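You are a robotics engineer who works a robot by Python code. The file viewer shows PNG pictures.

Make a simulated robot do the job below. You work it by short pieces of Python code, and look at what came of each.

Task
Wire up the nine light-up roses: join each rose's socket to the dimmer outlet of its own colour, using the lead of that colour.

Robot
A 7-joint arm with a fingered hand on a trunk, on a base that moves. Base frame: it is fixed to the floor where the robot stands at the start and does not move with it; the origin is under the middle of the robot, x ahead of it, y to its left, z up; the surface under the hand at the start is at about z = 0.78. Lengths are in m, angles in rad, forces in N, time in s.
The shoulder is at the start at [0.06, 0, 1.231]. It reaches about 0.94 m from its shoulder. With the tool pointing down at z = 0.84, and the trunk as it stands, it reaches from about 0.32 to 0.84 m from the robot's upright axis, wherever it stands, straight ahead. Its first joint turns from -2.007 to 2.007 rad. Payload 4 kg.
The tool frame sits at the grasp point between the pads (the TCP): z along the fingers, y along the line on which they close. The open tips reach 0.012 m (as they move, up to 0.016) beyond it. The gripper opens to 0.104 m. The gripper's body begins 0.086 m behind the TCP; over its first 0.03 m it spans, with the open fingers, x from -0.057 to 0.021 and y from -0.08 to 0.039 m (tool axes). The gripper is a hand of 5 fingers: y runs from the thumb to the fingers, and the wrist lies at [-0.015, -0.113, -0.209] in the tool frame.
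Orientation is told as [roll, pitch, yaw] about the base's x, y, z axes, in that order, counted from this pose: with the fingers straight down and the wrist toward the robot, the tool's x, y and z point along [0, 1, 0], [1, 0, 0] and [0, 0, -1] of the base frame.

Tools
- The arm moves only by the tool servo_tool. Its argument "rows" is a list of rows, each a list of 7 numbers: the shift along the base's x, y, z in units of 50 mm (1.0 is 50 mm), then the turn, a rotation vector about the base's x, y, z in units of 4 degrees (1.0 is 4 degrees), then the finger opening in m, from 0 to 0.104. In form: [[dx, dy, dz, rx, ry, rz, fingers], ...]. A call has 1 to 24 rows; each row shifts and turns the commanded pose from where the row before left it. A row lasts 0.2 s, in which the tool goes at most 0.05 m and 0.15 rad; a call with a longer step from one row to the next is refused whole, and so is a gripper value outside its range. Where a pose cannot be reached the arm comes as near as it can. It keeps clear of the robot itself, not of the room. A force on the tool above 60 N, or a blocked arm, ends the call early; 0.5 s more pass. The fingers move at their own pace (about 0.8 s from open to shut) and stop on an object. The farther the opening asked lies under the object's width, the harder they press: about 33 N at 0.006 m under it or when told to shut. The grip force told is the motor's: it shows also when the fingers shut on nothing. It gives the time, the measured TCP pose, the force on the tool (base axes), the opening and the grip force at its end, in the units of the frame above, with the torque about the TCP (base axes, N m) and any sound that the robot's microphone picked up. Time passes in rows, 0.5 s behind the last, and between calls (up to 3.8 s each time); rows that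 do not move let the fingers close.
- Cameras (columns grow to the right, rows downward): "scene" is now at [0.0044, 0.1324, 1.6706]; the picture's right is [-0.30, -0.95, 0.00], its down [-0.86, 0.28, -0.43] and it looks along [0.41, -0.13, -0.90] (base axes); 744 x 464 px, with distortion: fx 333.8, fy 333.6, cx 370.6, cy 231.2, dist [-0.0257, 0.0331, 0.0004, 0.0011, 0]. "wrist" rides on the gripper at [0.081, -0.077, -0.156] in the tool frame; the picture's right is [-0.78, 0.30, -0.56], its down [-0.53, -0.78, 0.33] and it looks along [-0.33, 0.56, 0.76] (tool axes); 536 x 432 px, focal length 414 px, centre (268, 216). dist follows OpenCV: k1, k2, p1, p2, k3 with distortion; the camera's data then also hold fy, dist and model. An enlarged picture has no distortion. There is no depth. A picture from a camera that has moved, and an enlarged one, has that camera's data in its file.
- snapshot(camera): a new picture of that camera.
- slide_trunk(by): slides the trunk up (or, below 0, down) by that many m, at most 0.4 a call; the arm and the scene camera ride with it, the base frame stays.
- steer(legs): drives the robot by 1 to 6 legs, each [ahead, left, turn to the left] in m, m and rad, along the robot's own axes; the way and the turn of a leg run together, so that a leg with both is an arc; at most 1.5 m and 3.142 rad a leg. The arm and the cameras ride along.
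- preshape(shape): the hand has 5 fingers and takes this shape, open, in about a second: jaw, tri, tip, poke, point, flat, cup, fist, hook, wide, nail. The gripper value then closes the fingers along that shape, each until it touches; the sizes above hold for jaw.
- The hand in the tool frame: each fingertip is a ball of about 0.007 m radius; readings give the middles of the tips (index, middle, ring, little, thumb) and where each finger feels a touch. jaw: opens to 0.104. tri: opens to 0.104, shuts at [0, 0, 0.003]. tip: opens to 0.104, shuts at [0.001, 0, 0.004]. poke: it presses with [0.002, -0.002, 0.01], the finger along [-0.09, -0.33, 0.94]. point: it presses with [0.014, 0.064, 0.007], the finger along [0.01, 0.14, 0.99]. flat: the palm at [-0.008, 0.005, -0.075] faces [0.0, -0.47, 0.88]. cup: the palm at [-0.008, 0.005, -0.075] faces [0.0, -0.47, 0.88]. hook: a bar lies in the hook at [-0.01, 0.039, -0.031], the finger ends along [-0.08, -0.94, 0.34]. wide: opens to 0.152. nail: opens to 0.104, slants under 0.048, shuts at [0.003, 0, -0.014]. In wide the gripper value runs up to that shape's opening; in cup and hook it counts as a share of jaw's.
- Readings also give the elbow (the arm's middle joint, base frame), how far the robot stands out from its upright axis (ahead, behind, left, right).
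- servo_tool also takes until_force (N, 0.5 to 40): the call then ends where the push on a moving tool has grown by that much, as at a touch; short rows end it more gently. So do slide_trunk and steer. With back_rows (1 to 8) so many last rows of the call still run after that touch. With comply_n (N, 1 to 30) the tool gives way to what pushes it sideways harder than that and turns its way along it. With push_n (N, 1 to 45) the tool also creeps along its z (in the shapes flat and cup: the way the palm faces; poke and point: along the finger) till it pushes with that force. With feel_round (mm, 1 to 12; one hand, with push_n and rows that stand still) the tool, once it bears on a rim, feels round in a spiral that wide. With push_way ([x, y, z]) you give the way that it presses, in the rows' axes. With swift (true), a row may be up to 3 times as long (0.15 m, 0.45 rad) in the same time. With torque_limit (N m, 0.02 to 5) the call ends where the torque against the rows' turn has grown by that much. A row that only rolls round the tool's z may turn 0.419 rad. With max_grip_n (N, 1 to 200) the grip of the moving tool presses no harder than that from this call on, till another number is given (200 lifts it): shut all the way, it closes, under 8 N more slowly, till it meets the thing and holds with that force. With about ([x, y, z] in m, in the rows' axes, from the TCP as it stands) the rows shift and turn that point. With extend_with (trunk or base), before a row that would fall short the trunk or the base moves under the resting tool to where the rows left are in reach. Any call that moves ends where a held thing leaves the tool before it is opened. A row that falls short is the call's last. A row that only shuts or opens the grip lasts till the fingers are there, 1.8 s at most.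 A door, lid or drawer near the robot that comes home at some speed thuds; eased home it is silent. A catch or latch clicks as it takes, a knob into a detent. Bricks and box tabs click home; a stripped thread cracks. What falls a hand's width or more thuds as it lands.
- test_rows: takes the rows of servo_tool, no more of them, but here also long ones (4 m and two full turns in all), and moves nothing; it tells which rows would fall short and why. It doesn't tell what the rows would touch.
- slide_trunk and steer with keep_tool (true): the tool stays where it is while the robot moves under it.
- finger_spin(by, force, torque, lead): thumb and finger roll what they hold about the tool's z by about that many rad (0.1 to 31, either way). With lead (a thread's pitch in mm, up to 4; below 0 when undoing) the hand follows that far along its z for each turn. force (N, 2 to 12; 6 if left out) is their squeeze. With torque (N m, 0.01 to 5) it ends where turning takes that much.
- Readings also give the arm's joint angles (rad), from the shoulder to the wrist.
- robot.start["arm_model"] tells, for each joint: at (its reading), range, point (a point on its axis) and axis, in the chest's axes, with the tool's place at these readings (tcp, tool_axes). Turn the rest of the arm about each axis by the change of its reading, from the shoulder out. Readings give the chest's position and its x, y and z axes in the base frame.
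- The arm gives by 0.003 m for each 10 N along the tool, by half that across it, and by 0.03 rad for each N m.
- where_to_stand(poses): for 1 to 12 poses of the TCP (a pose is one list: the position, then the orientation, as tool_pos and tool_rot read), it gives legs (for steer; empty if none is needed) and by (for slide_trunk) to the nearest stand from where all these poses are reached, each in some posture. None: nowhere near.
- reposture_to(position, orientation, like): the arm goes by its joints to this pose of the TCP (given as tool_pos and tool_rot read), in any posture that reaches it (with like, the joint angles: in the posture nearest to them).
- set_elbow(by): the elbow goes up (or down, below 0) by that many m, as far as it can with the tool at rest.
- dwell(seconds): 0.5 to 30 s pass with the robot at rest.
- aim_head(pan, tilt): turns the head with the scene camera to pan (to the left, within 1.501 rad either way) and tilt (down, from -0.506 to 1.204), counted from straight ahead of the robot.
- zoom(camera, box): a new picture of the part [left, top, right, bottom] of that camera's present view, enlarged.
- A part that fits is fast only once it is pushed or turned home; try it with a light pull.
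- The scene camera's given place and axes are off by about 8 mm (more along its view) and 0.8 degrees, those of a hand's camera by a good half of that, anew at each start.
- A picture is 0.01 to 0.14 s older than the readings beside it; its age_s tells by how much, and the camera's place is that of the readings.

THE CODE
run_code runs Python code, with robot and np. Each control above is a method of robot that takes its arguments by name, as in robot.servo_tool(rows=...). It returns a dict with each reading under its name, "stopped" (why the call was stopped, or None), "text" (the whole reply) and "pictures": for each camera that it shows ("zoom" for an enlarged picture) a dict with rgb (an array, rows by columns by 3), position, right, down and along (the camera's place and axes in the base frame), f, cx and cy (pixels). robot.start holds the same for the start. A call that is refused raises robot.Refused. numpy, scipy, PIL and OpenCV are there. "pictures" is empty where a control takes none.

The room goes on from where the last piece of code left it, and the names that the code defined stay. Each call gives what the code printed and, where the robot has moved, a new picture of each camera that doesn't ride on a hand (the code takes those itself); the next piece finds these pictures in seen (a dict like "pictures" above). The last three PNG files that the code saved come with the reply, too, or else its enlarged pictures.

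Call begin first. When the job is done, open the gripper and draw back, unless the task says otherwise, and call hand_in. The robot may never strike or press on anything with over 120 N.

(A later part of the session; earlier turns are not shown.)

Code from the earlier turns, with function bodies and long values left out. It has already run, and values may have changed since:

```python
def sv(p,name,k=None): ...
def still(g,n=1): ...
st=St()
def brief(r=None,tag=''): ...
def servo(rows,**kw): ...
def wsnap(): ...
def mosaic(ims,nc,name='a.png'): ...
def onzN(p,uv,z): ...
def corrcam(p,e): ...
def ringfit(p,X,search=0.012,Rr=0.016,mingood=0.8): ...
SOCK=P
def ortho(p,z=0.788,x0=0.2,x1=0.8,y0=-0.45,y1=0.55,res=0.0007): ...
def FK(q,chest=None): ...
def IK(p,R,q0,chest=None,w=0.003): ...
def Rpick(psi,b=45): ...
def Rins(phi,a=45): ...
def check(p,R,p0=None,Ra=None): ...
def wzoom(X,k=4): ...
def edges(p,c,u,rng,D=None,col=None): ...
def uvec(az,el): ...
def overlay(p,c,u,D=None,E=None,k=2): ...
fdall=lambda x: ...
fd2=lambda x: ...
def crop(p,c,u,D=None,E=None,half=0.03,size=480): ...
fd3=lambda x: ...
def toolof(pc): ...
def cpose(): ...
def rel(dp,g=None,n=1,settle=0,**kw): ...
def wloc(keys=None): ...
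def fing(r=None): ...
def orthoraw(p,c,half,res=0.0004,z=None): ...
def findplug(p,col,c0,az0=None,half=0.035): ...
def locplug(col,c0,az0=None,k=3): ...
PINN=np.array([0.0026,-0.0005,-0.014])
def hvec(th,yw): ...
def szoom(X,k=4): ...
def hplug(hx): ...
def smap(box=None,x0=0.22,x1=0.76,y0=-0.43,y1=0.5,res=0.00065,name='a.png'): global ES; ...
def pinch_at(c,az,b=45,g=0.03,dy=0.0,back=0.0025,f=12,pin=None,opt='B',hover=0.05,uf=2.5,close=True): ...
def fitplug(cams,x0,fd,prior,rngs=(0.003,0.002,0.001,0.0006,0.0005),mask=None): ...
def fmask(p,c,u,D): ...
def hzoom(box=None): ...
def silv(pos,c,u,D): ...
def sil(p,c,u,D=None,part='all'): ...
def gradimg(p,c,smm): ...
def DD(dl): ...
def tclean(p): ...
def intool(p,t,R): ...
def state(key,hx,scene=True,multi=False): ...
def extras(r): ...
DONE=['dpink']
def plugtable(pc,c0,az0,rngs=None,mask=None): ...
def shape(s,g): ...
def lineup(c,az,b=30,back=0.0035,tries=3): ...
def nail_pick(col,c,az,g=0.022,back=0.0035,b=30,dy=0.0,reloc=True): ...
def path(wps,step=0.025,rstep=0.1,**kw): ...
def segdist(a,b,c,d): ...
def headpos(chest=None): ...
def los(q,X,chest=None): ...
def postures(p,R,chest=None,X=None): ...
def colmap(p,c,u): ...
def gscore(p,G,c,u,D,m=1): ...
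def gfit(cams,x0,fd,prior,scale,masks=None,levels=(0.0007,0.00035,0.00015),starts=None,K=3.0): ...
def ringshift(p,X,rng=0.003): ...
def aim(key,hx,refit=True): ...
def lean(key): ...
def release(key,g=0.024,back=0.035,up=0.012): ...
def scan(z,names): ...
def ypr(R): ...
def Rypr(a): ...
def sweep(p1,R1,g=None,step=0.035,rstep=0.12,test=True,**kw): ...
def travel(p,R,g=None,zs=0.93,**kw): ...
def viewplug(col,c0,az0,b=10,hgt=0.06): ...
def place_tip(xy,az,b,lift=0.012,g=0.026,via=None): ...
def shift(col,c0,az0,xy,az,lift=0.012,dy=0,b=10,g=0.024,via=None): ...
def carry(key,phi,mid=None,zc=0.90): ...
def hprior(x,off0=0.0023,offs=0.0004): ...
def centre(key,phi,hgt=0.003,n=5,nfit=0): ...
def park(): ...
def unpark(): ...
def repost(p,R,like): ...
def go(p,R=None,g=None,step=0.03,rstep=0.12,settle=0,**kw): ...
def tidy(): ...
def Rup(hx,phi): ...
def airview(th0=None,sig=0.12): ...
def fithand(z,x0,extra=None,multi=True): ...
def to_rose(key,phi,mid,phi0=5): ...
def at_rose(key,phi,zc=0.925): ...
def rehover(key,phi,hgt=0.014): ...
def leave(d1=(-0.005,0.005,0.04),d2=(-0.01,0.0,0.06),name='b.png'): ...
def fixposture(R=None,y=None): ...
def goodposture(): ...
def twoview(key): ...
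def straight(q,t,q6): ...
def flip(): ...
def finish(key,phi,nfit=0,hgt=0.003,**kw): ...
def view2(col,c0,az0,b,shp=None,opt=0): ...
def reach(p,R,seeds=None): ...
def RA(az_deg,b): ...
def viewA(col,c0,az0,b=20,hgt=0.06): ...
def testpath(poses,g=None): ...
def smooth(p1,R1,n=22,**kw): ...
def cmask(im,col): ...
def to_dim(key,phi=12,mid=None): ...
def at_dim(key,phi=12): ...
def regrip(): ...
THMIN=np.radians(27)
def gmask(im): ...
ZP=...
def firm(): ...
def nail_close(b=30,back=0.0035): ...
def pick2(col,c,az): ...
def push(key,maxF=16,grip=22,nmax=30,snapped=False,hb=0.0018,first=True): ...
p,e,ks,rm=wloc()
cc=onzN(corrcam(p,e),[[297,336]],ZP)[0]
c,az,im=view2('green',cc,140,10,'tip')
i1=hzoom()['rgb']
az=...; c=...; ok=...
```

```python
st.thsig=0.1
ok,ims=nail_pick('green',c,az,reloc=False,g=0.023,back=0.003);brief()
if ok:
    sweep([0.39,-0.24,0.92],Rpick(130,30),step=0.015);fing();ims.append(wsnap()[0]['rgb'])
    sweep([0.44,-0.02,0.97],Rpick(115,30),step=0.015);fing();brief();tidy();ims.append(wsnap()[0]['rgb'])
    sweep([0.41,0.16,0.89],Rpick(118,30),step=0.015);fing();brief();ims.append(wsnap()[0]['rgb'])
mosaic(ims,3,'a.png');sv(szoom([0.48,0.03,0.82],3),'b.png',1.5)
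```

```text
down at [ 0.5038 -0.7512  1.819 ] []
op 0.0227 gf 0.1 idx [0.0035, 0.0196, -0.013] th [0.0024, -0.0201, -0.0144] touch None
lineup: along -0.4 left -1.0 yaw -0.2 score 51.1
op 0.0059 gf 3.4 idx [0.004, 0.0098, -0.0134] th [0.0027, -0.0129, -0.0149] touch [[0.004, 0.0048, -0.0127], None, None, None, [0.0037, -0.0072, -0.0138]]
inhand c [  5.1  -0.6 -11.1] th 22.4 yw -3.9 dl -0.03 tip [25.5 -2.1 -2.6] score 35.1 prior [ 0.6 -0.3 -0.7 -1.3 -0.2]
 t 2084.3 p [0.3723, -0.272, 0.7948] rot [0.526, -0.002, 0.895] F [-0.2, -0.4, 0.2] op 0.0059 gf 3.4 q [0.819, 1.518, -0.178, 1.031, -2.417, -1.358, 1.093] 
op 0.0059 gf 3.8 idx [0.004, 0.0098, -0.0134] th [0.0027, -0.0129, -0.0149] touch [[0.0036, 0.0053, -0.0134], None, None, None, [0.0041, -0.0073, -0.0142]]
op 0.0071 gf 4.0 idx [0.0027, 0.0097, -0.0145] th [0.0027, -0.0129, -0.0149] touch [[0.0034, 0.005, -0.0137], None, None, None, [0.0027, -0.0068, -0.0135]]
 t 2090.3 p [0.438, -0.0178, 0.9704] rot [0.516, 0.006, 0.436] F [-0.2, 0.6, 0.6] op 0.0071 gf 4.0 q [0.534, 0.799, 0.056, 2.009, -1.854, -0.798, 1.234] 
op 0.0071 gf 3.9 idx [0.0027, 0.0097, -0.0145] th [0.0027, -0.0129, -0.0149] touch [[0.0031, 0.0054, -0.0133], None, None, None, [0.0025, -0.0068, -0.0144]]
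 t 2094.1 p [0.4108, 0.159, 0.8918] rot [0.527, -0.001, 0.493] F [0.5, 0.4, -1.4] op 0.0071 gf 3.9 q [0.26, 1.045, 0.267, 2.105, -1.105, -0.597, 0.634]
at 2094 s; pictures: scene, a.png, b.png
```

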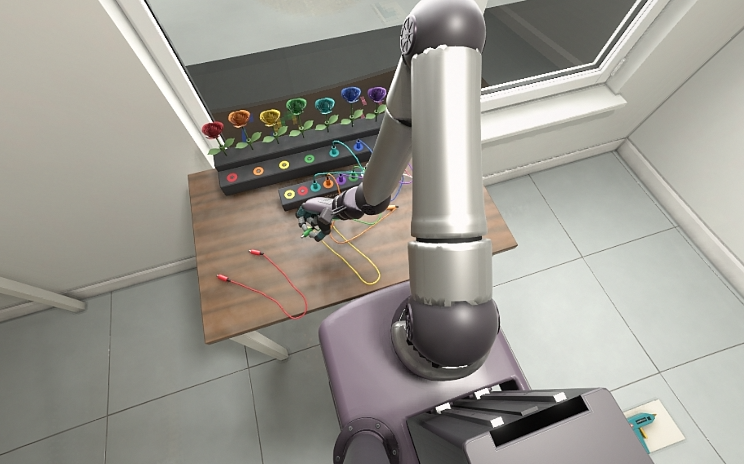

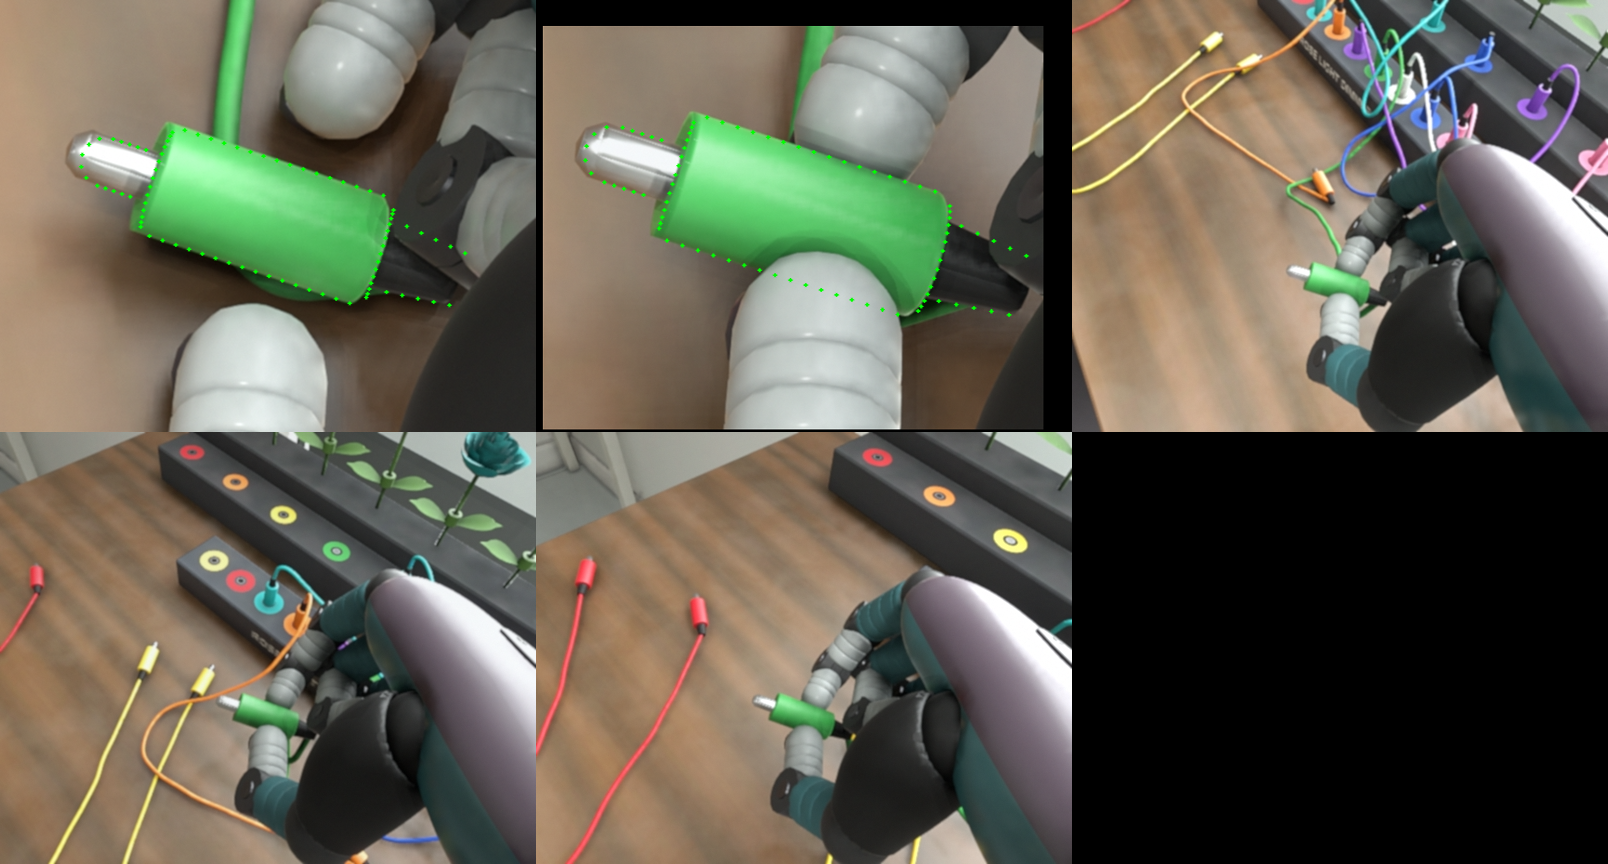

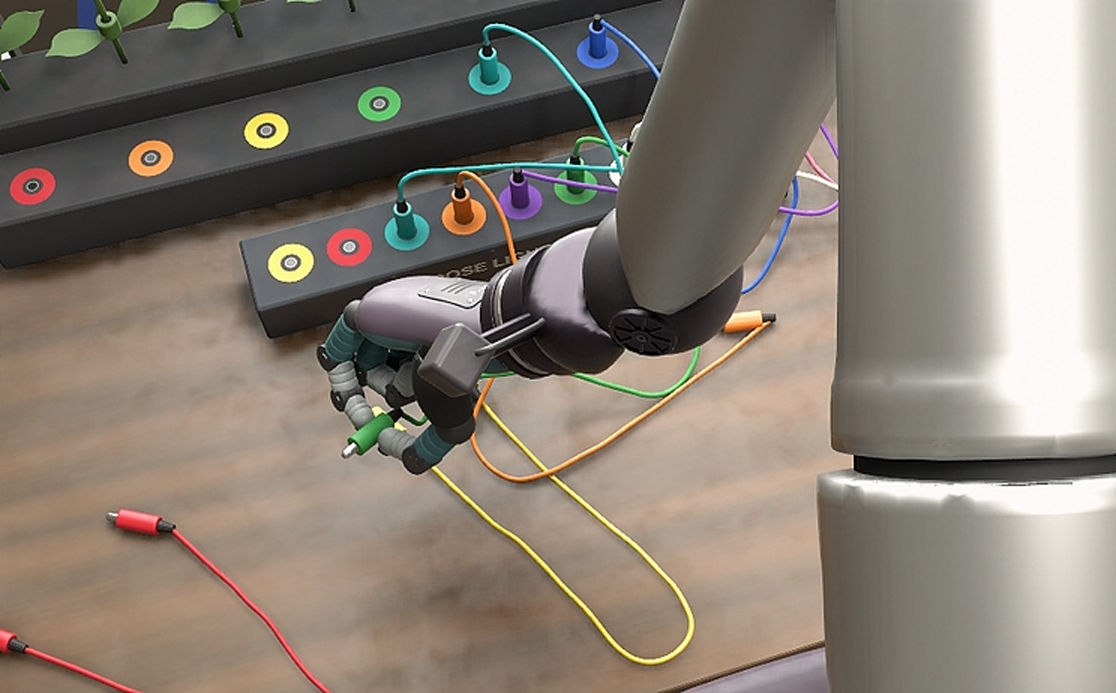

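```python
servo(still(0,3),max_grip_n=14);fing()
sweep([0.45,0.10,0.96],Rins(20,0),step=0.015,rstep=0.08);brief();tidy()
sweep([0.52,0.07,0.96],Rins(10,60),step=0.015,rstep=0.08);tidy();servo(still(0,2));fing();brief()
st.hx[:3]+=[0,0,-0.002]
ims=airview(th0=20,sig=0.2)
mosaic(ims+[wsnap()[0]['rgb']],3,'a.png');sv(szoom([0.55,0.03,0.85],3),'b.png',1.5)
```

```text
op 0.0066 gf 6.7 idx [0.0038, 0.0088, -0.0122] th [0.0027, -0.0129, -0.0149] touch [[0.003, 0.0043, -0.0139], None, None, None, [0.003, -0.0077, -0.0142]]
 t 2096.8 p [0.4502, 0.1022, 0.9608] rot [-0.006, 0.0, 0.345] F [0.3, 0.2, -0.4] op 0.0066 gf 6.5 q [-0.244, 0.648, -0.082, 2.265, -0.328, -0.436, 0.194] 
elbow up [-1.552, 1.717, -1.203, 1.878, 0.705, 0.286, -0.012] -> [-1.456, 1.606, -1.025, 1.836, -0.216, 0.234, 0.852]
op 0.0062 gf 6.4 idx [0.0038, 0.0088, -0.0122] th [0.0027, -0.0129, -0.0149] touch [[0.003, 0.0038, -0.0125], None, None, None, [0.0026, -0.0079, -0.0142]]
 t 2103.5 p [0.5197, 0.0688, 0.9586] rot [-1.05, 0.001, 0.18] F [0.43, -0.2, -0.42] op 0.0062 gf 6.4 q [-1.456, 1.606, -1.025, 1.836, -0.216, 0.234, 0.852] 
inhand c [  5.7  -1.5 -11.3] th 22.7 yw -0.5 dl -0.21 tip [26.2 -1.7 -2.8] score 36.2 prior [-0.1 -3.  -0.1  0.2 -1.4]
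rings 6 10
at 2104 s; pictures: scene, a.png, b.png
```

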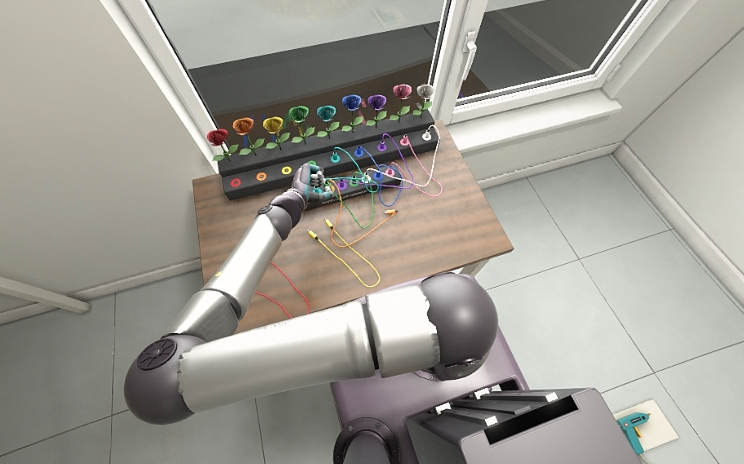

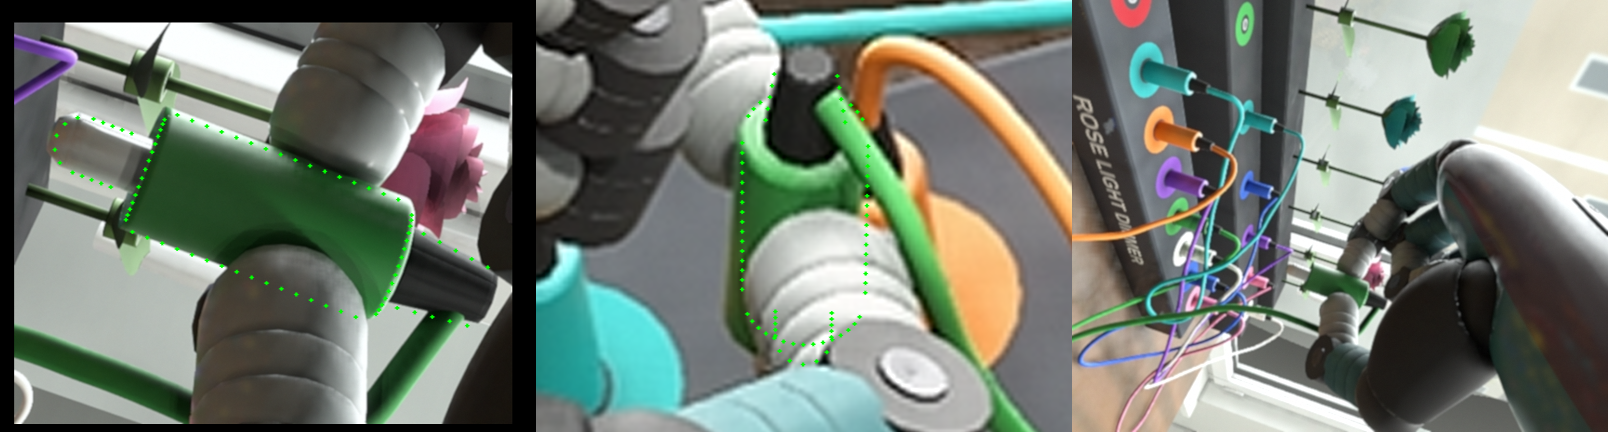

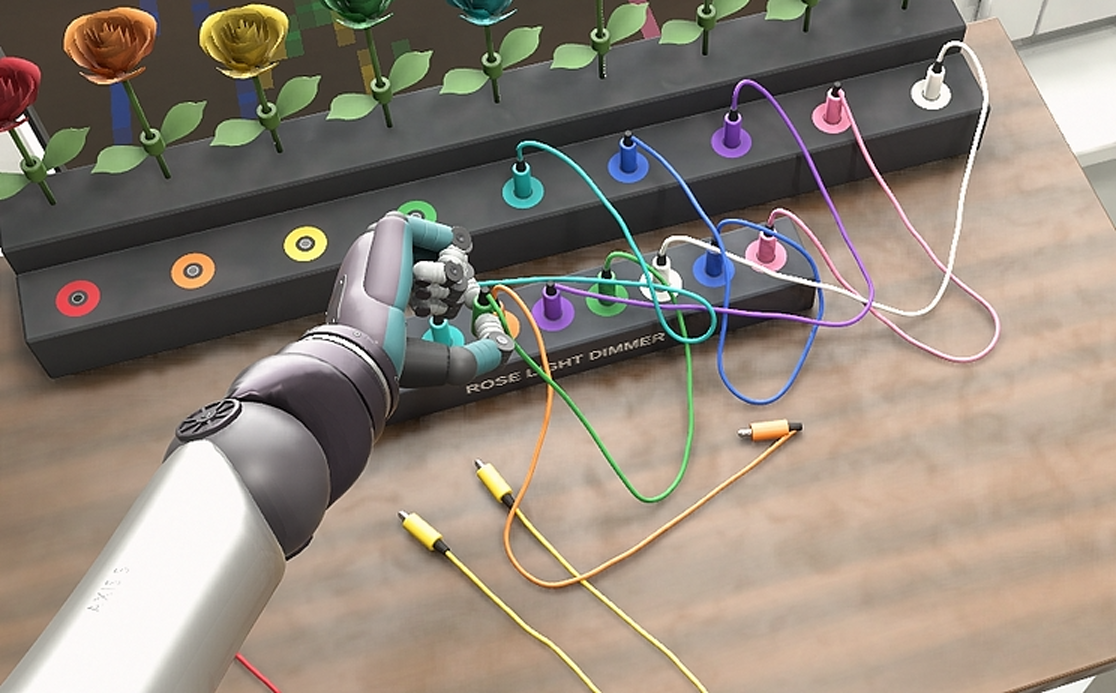

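```python
st.off0=0.0023;st.offs=0.0004
def hprior(x,off0=None,offs=None):
    off0=st.off0 if off0 is None else off0;offs=st.offs if offs is None else offs
    ft=np.array(st.r['fingertips']);m=(ft[0]+ft[4])/2
    n=np.array([-np.sin(x[3]),0,np.cos(x[3])]);u=hvec(x[3],x[4]);q=x[:3]-((x[:3]-m)@u)*u
    return np.array([(q[1]-(m[1]+0.0007))/0.0007,((q-m)@n-off0)/offs,x[4]/0.1,(x[3]-st.th0)/st.thsig,x[5]/0.00015])
st.off0=0.0;st.offs=0.001
st.hx[:4]=[0.0062,-0.0015,-0.013,np.radians(17)]
ims=airview(th0=17,sig=0.2)
mosaic(ims,2,'a.png')
```

```text
inhand c [  5.8  -1.7 -11.6] th 22.1 yw -0.4 dl -0.23 tip [26.4 -1.9 -3.3] score 38.2 prior [-0.5  0.8 -0.1  0.4 -1.5]
rings 7 11
at 2104 s; pictures: a.png
```

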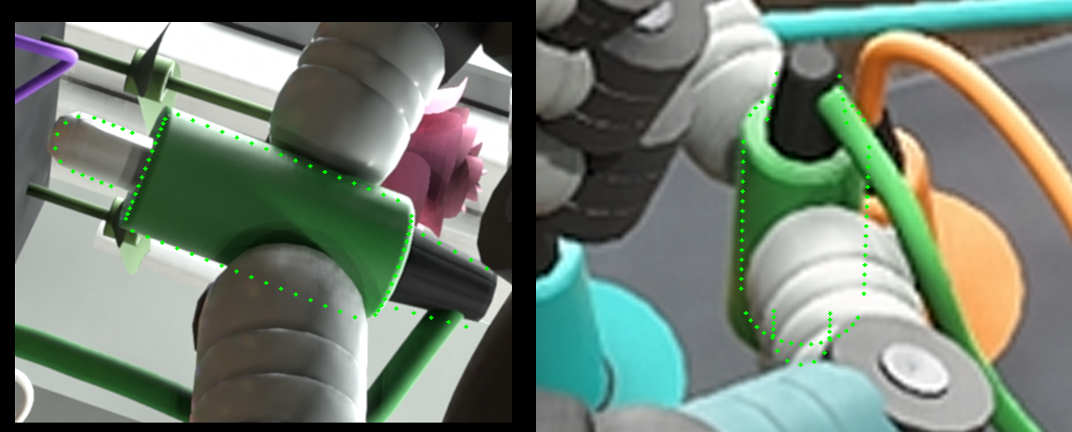

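```python
out=[]
for th in (19,16):
    st.hx[:4]=[0.0062,-0.0015,-0.0125,np.radians(th)]
    out+=airview(th0=th,sig=0.004);print(st.hx)
    if th==19: h19=st.hx.copy()
    else: h16=st.hx.copy()
mosaic(out,2,'a.png')
```

```text
inhand c [  6.5  -2.2 -12.1] th 19.5 yw 1.8 dl -0.01 tip [27.4 -1.5 -4.7] score 35.3 prior [-1.3  0.3  0.3  2.2 -0.1]
rings 6 10
[ 0.0065 -0.0022 -0.0121  0.3404  0.0309 -0.    ]
inhand c [  6.4  -1.7 -12.1] th 16.0 yw -3.7 dl -0.15 tip [27.7 -3.1 -6. ] score 40.2 prior [-0.2  0.5 -0.6  0.2 -1. ]
rings 7 10
[ 0.0064 -0.0017 -0.0121  0.2801 -0.0639 -0.0001]
at 2104 s; pictures: a.png
```

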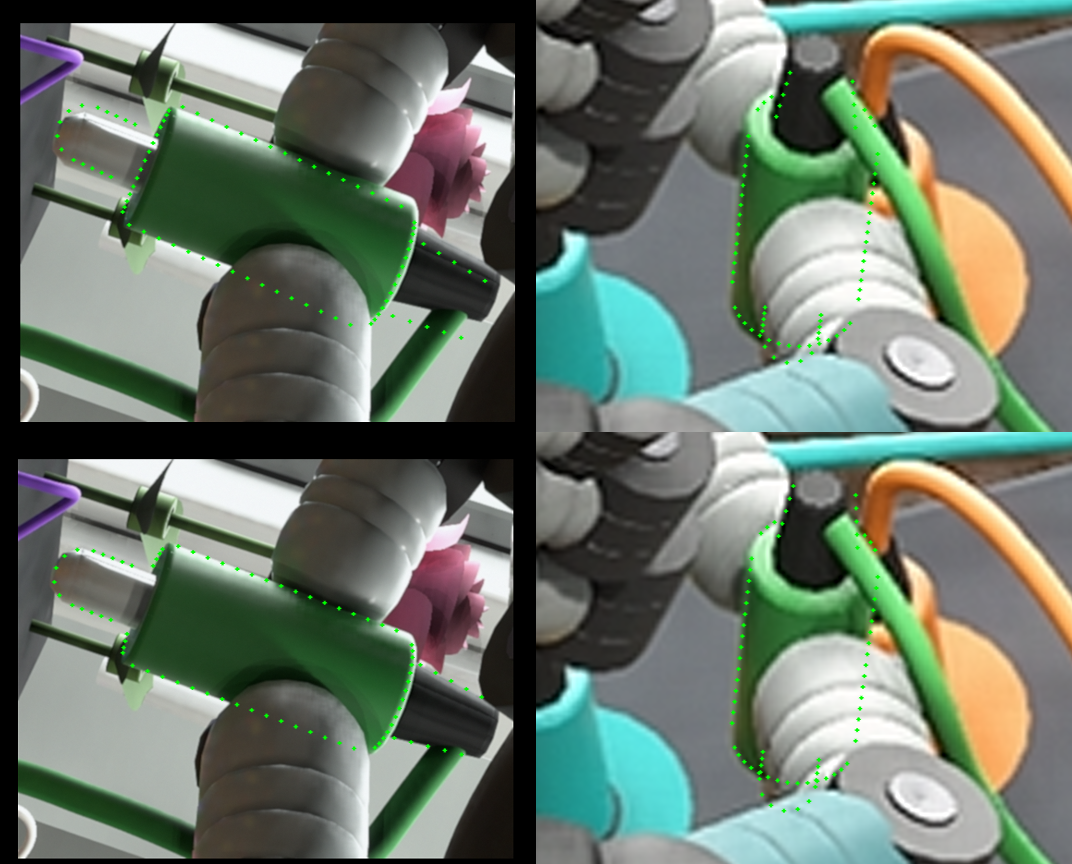

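```python
st.hx=h16.copy()
X=np.array([0.597,0.162,SOCK['dred'][2]]);R=Rup(st.hx,12);tip,u=hplug(st.hx)
sweep(X+[-0.01,0,0.06]-R@tip,R,step=0.015);sweep(X+[0,0,0.006]-R@tip,R,step=0.01,until_force=4);servo(still(0,2));brief()
h=-R[:,2].copy();h[2]=0;h/=np.linalg.norm(h)
for i in range(14):
    r=rel([0,0,-0.0008],settle=2);F=r['mean force']
    if F[2]>2.0: break
print(i,F)
for i in range(7):
    r=rel(h*0.001+[0,0,0.00018+0.0002*(F[2]-2.2)],settle=2);F=r['mean force'];print(np.round(F,1),end=' ')
rel([0,0,0.012],n=3,settle=2);fing()
st.hx[:4]=[0.006,-0.0015,-0.0112,np.radians(27)]
ims=airview(th0=27,sig=0.15)
mosaic(ims,2,'a.png')
```

```text
t 2109.3 p [0.6004, 0.1446, 0.8483] rot [-1.101, -0.07, 0.211] F [0.26, -0.12, -0.38] op 0.0062 gf 5.7 q [-1.227, 1.841, -0.935, 1.204, -0.424, 0.593, 1.11] 
8 [0.41, -0.51, 2.44]
[ 0.9 -0.4  3.1] [ 0.6 -0.2  1.8] [-0.1 -0.2  1.2] [-0.   0.3  0.3] [-0.  -0.4  1.6] [-0.6 -0.6  0.8] [ 0.3 -0.7  1.5] op 0.005 gf 6.6 idx [0.0036, 0.0091, -0.0119] th [0.0045, -0.0144, -0.0137] touch [[0.0029, 0.0046, -0.0126], None, None, None, [0.0029, -0.0077, -0.0137]]
inhand c [  6.   -1.8 -11.3] th 22.2 yw 0.1 dl -0.15 tip [26.6 -1.8 -2.9] score 52.3 prior [ 0.1  0.6  0.  -0.6 -1. ]
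rings 2 16
at 2124 s; pictures: scene, a.png
```

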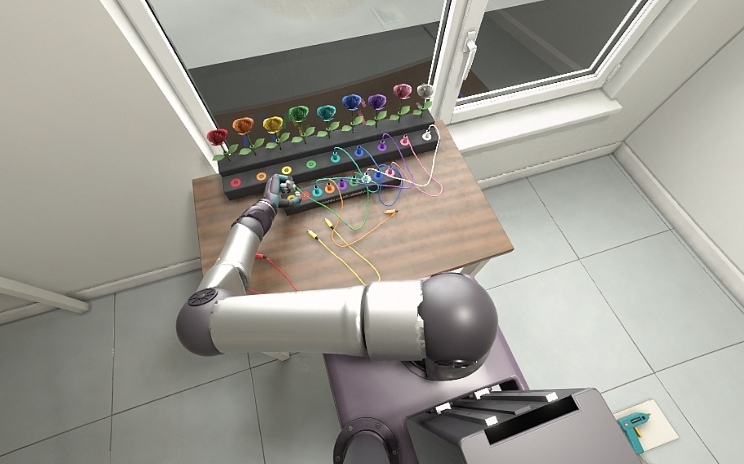

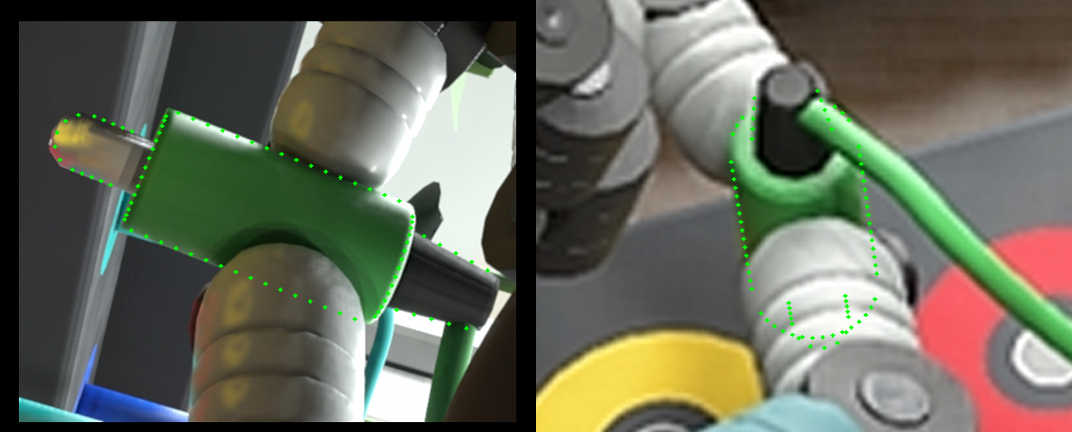

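```python
def pivot(X,n=6,F0=2.6):
    R=Rup(st.hx,12);tip,u=hplug(st.hx)
    sweep(X+[0,0,0.004]-R@tip,R,step=0.01,until_force=4);servo(still(0,2))
    h=-R[:,2].copy();h[2]=0;h/=np.linalg.norm(h)
    for i in range(14):
        r=rel([0,0,-0.0008],settle=2);F=r['mean force']
        if F[2]>2.0: break
    for i in range(n):
        r=rel(h*0.001+[0,0,0.0003*(F[2]-F0)],settle=2);F=r['mean force'];print(np.round(F,1),end=' ')
    rel([0,0,0.012],n=3,settle=2);fing()
    return airview(th0=np.degrees(st.hx[3])+4,sig=0.15)
ims=pivot(np.array([0.597,0.162,SOCK['dred'][2]]),n=5)
mosaic(ims,2,'a.png')
```

```text
[1.4 0.1 3.3] [-1.1 -0.6  3.2] [-0.9 -0.5  3.8] [-0.4 -0.3  2.2] [-0.3 -0.5  2.5] op 0.0054 gf 6.4 idx [0.0042, 0.0093, -0.0131] th [0.0043, -0.0125, -0.0148] touch [[0.0037, 0.0041, -0.0137], None, None, None, [0.0037, -0.0084, -0.0139]]
inhand c [  6.1  -1.7 -11.4] th 21.2 yw 2.3 dl -0.17 tip [26.8 -0.8 -3.3] score 43.6 prior [-1.3  1.7  0.4 -0.6 -1.1]
rings 4 17
at 2135 s; pictures: scene, a.png
```

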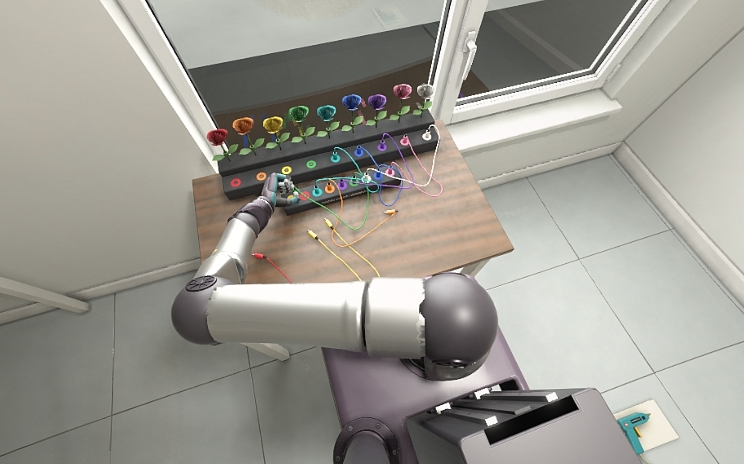

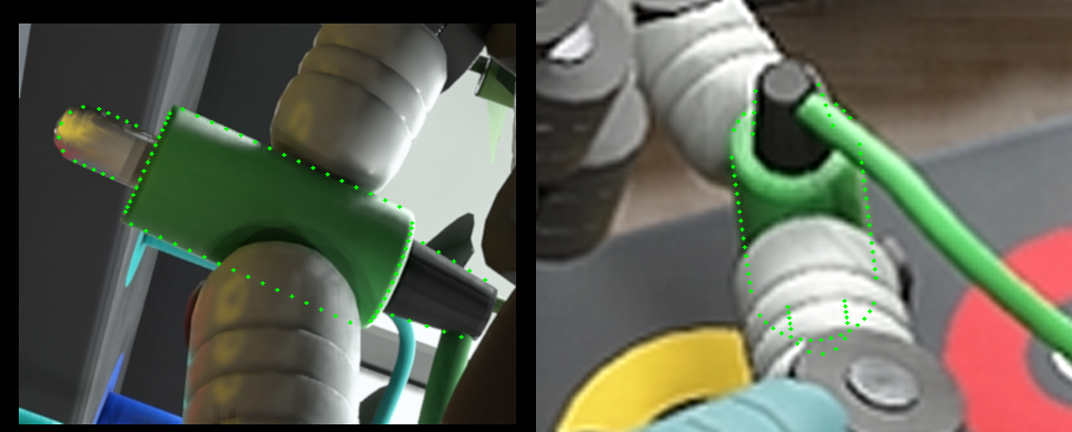

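```python
key='rgreen';THMIN=np.radians(25);st.off0=0.001;st.offs=0.0007
t,R=cpose();sweep([t[0]-0.01,t[1],0.93],R,step=0.02)
sweep([0.62,SOCK[key][1]+0.01,0.96],Rins(45,60),step=0.02,rstep=0.08);brief();tidy()
ims=at_rose(key,73,zc=0.96)
mosaic(ims,3,'a.png')
```

```text
t 2139.2 p [0.6193, 0.1058, 0.9581] rot [-1.053, -0.001, 0.787] F [-1.0, 0.3, -1.3] op 0.0054 gf 6.7 q [-1.365, 1.843, -1.232, 1.843, -0.051, -0.501, 0.585] 
op 0.005 gf 6.2 idx [0.0028, 0.0085, -0.0129] th [0.0025, -0.0131, -0.0151] touch [[0.0026, 0.0046, -0.0133], None, None, None, [0.0035, -0.0076, -0.0137]]
 t 2148.3 p [0.713, 0.0927, 0.8677] rot [-1.136, 0.039, 1.279] F [-0.28, 0.31, -0.15] op 0.005 gf 6.2 q [-0.834, 1.866, -1.059, 1.443, 0.127, -1.035, -0.168] 
inhand c [  5.4  -3.2 -11.6] th 21.4 yw 1.8 dl -0.05 tip [26.1 -2.5 -3.5] score 26.8 prior [-2.5  0.3  0.3  0.1 -0.3]
tip-socket mm [ 1.5 -1.9 14. ] axis [-0.063  0.011 -0.998] ringshift mm [0.7 0.2] q 0.29
at 2148 s; pictures: scene, a.png
```

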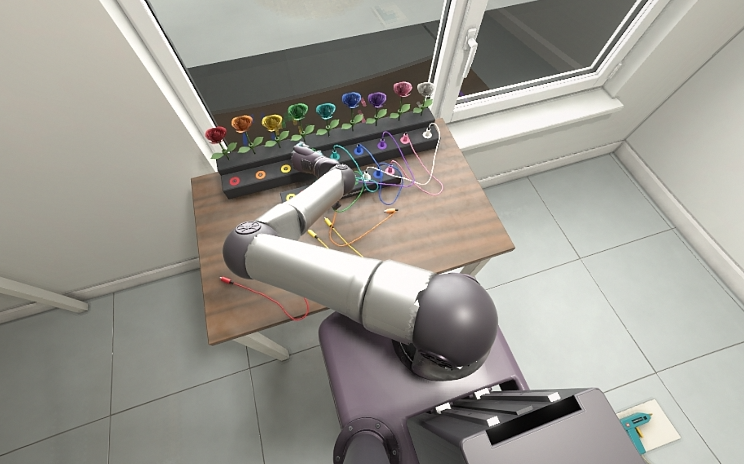

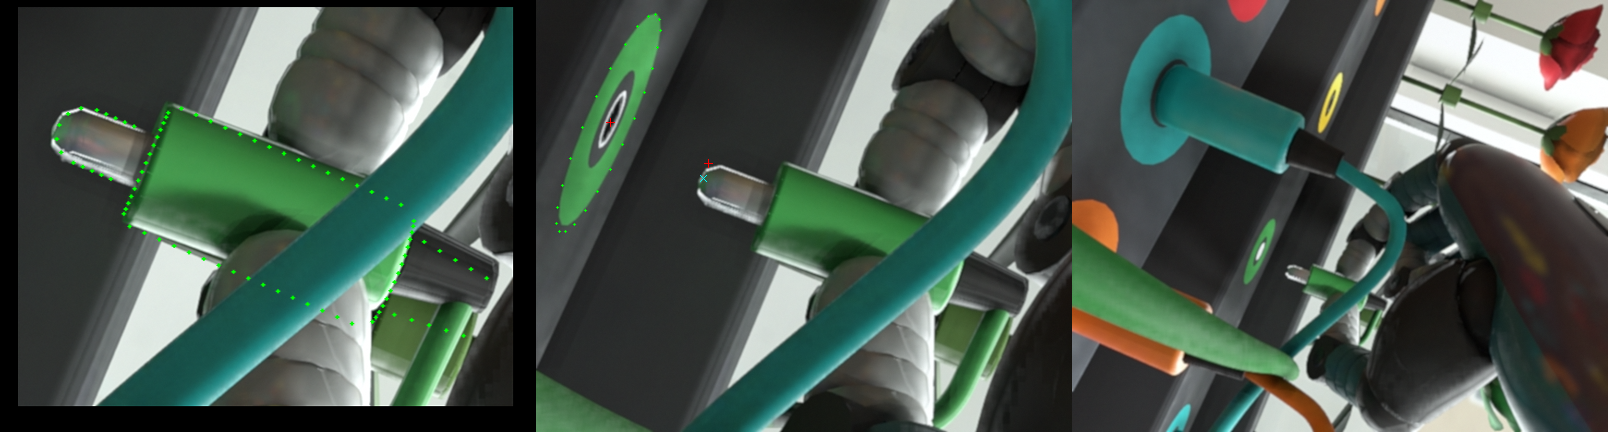

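```python
rel([-0.001,0.001,-0.008],n=3,settle=2,until_force=3);fing()
st.hx[:5]=[0.0058,-0.002,-0.0114,np.radians(21.3),np.radians(-1.5)];st.thsig=0.03
st.hx,im=fithand(hzoom(),st.hx);st.th0=st.hx[3];st.thsig=0.01
st.hx,t,R,err,ims=aim(key,st.hx,refit=False)
mosaic([im]+ims+[wsnap()[0]['rgb']],3,'a.png')
```

```text
op 0.005 gf 6.5 idx [0.0028, 0.0085, -0.0129] th [0.0025, -0.0131, -0.0151] touch [[0.0034, 0.0043, -0.0136], None, None, None, [0.0025, -0.0077, -0.0137]]
inhand c [  5.9  -2.4 -11.5] th 22.8 yw -1.2 dl -0.02 tip [26.4 -2.8 -2.9] score 34.0 prior [-1.   0.  -0.2  0.8 -0.1]
tip-socket mm [-0.6 -0.8  4.5] axis [-0.055 -0.047 -0.997] ringshift mm [-0.2  0.2] q 0.27
at 2150 s; pictures: scene, a.png
```

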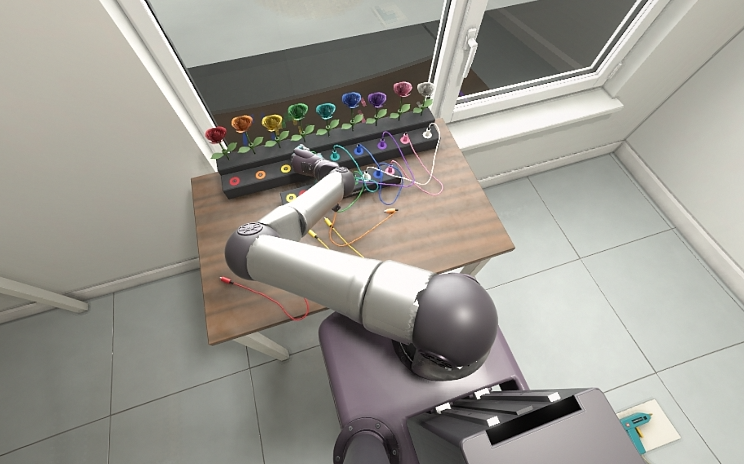

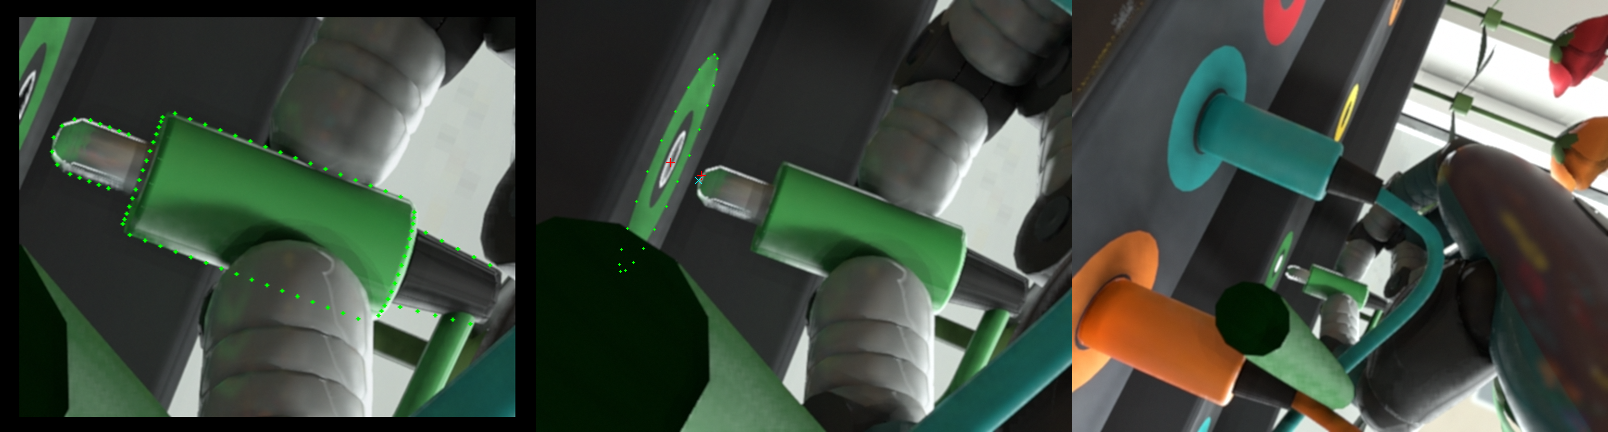

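```python
sn,ims=finish(key,73,hgt=0.004,back=0.025,up=0.025);print(sn,DONE);brief()
mosaic(ims,3,'a.png')
```

```text
tip-socket mm [-0.6 -0.8  4.5] axis [-0.055 -0.047 -0.997] ringshift mm [-0.2  0.2] q 0.27
tip-socket mm [-0.5 -1.1  5.7] axis [-0.038  0.011 -0.999] ringshift mm [ 0.2 -0.1] q 0.3
tip-socket mm [-0.2  0.4  4.5] axis [-0.037  0.01  -0.999] ringshift mm [ 0.3 -0.5] q 0.31
-1.4:(-0.2 -0.1 0.0 g6) -1.2:(0.2 -0.1 -0.2 g6) -2.8:(0.6 0.0 -0.4 g6) -3.8:(0.2 -0.2 -0.1 g6) -4.4:(-0.3 0.2 -0.2 g6) -5.9:(0.3 0.1 0.9 g6) -6.3:(-0.4 0.5 1.1 g6) -7.4:(-0.3 0.6 2.4 g14) -7.4:(-0.1 1.5 2.5 g14) -7.7:(-0.8 1.8 4.3 g14) -9.7:(-1.0 2.1 4.8 g14) -9.8:(-0.8 2.0 5.2 g14) -9.6:(-0.9 0.3 5.8 g22) -10.0:(-1.0 0.2 6.6 g22) -12.2:(-0.4 0.3 8.8 g22) -12.6:(-0.5 0.6 9.5 g22) -11.4:(0.2 -0.3 10.8 g22) -13.0:(-0.2 1.0 12.0 g22) -15.4:(-1.0 1.4 9.2 g22)*snap -15.8:(-1.6 1.4 8.3 g22) -16.8:(-1.3 1.8 11.3 g22)
op 0.004 gf 21.7 idx [0.0042, 0.008, -0.0127] th [0.0001, -0.0123, -0.0145] touch [[0.0033, 0.004, -0.0113], None, None, None, [0.0018, -0.0067, -0.0119]]
pull [4.71, 3.45, 1.34, 1.01, -0.35, -1.95]
withdrawn None None
True ['dpink', 'rpink', 'dblue', 'dwhite', 'rwhite', 'rblue', 'dgreen', 'rpurple', 'dpurple', 'dorange', 'dteal', 'rteal', 'rgreen']
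 t 2175.5 p [0.687, 0.1026, 0.8695] rot [-1.135, -0.019, 1.269] F [-0.3, 0.3, -0.1] op 0.0247 gf 0.0 q [-0.86, 1.808, -0.955, 1.532, 0.168, -1.11, -0.237]
at 2175 s; pictures: scene, a.png
```

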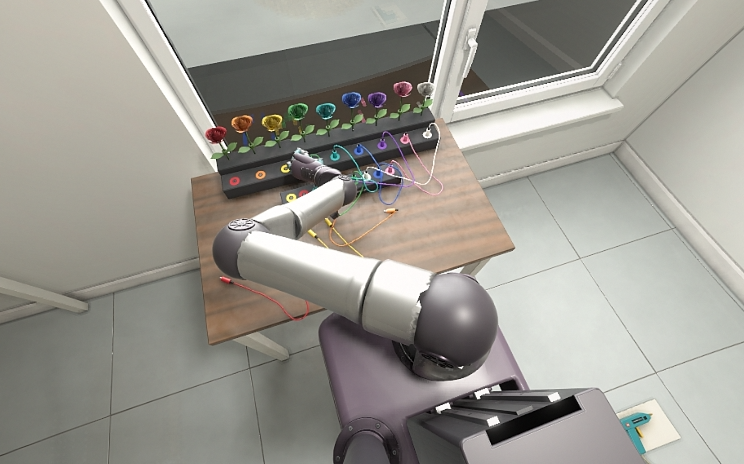

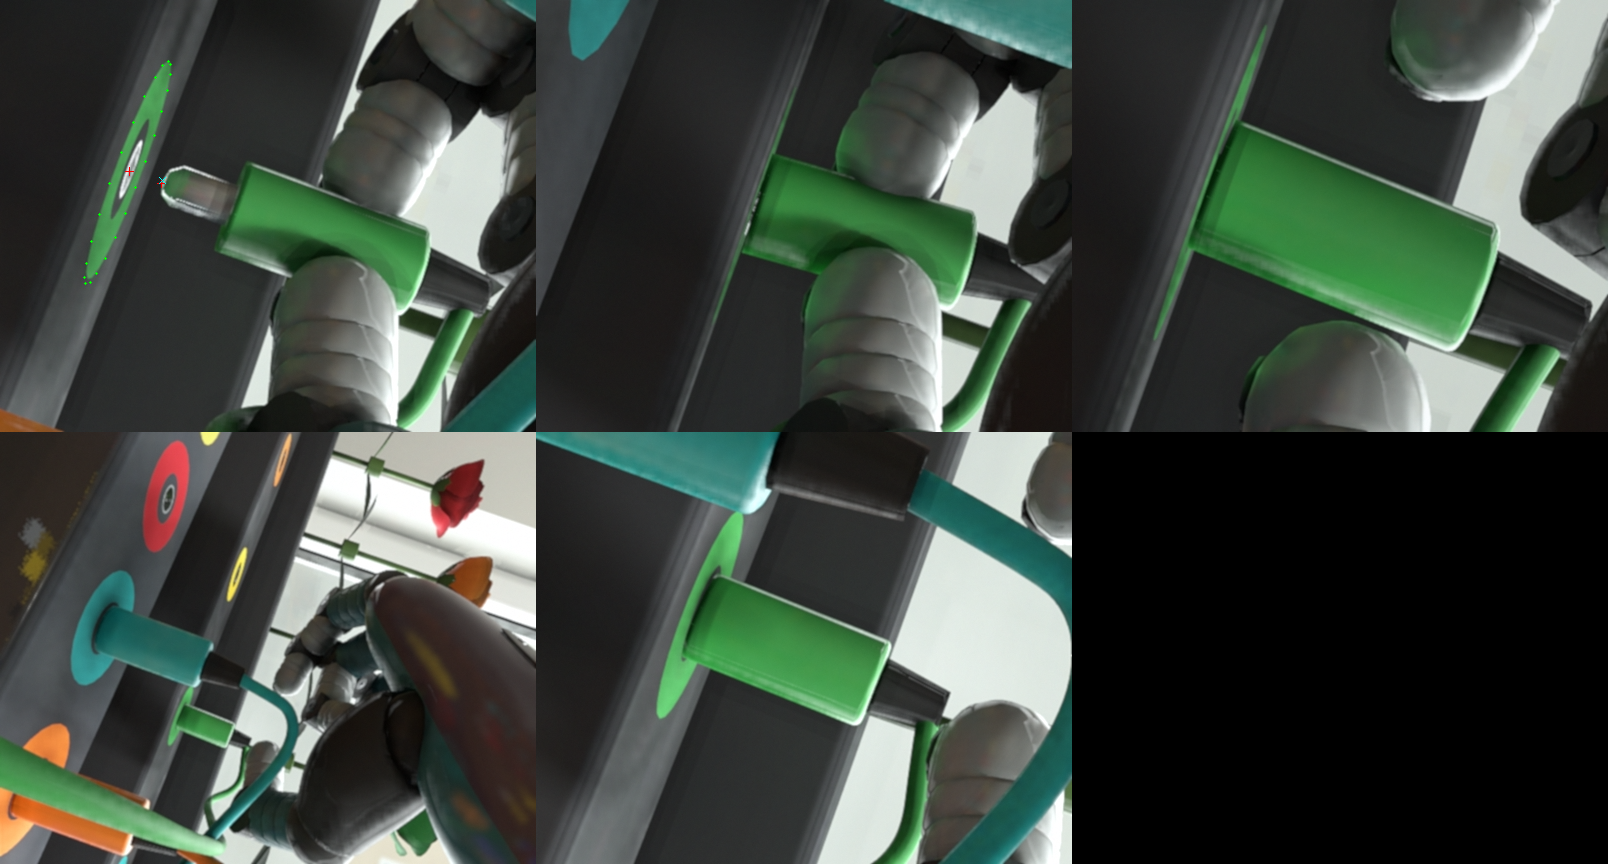

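```python
THMIN=np.radians(26);st.off0=0.0023;st.offs=0.0005
if leave(d1=(-0.012,0.008,0.025),d2=(-0.02,0.005,0.08)): 
    sweep([0.5,0.08,1.02],Rins(20,30));goodposture()
    park(); smap();brief()
```

```text
None None
None None
 t 2190.7 p [0.2209, -0.4468, 0.9975] rot [0.006, 0.0, -0.7] F [0.11, 0.02, 0.07] op 0.0246 gf 0.0 q [1.281, 0.677, -0.155, 1.955, -1.52, -0.487, 0.976]
at 2191 s; pictures: scene, b.png, a.png
```

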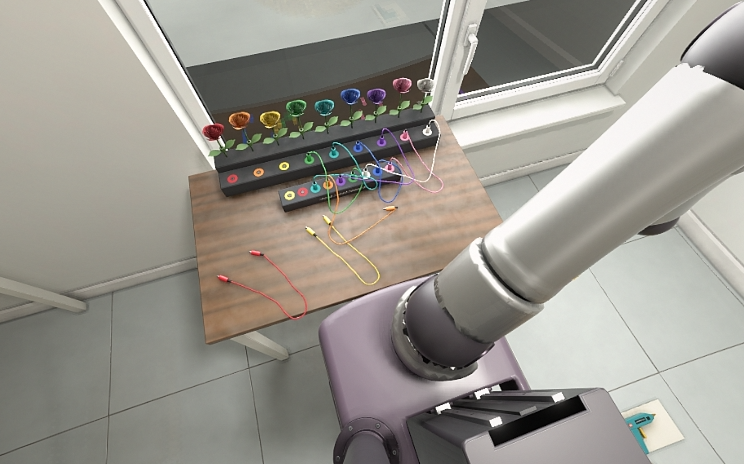

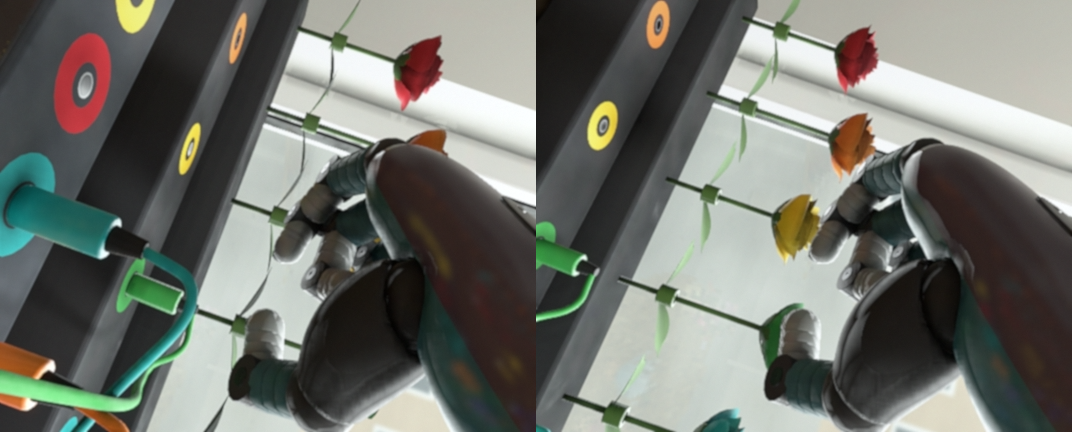

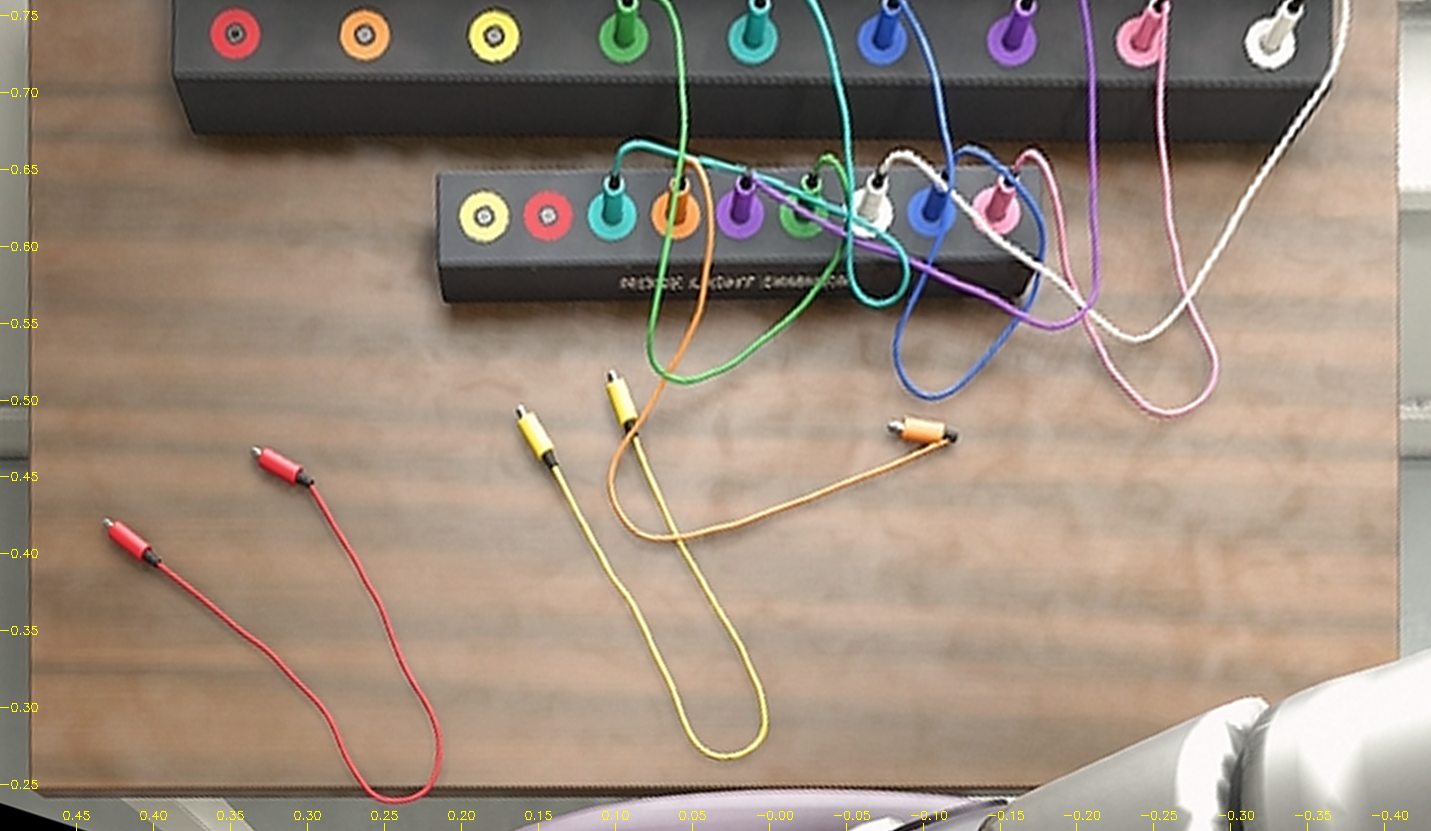

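```python
for hd in (-10,-25): print(hd,reach([0.41,-0.22,0.776],Rpick(hd,30)))
unpark();goodposture()
c,az,im=view2('orange',[0.481,-0.098],82,10,'tip')
mosaic([im,wsnap()[0]['rgb']],2,'a.png')
```

```text
-10 (np.float64(0.0), array([ 1.32,  1.86,  0.77,  1.94,  0.24, -1.51, -0.05]))
-25 (np.float64(0.0), array([ 1.35,  2.05,  0.94,  1.87,  0.26, -1.74, -0.08]))
plug orange [ 0.4792 -0.0994  0.7876] az 80.7 inl 37.3 seed [ 0.4793 -0.1004] 78.4 area 269 rings 4
 t 2199.2 p [0.4637, -0.1161, 0.8467] rot [0.177, 0.002, -0.135] F [0.31, 0.07, -0.07] op 0.0398 gf 0.1 q [0.483, 1.068, -0.007, 2.037, -0.616, -0.637, 0.332]
at 2199 s; pictures: scene, a.png
```

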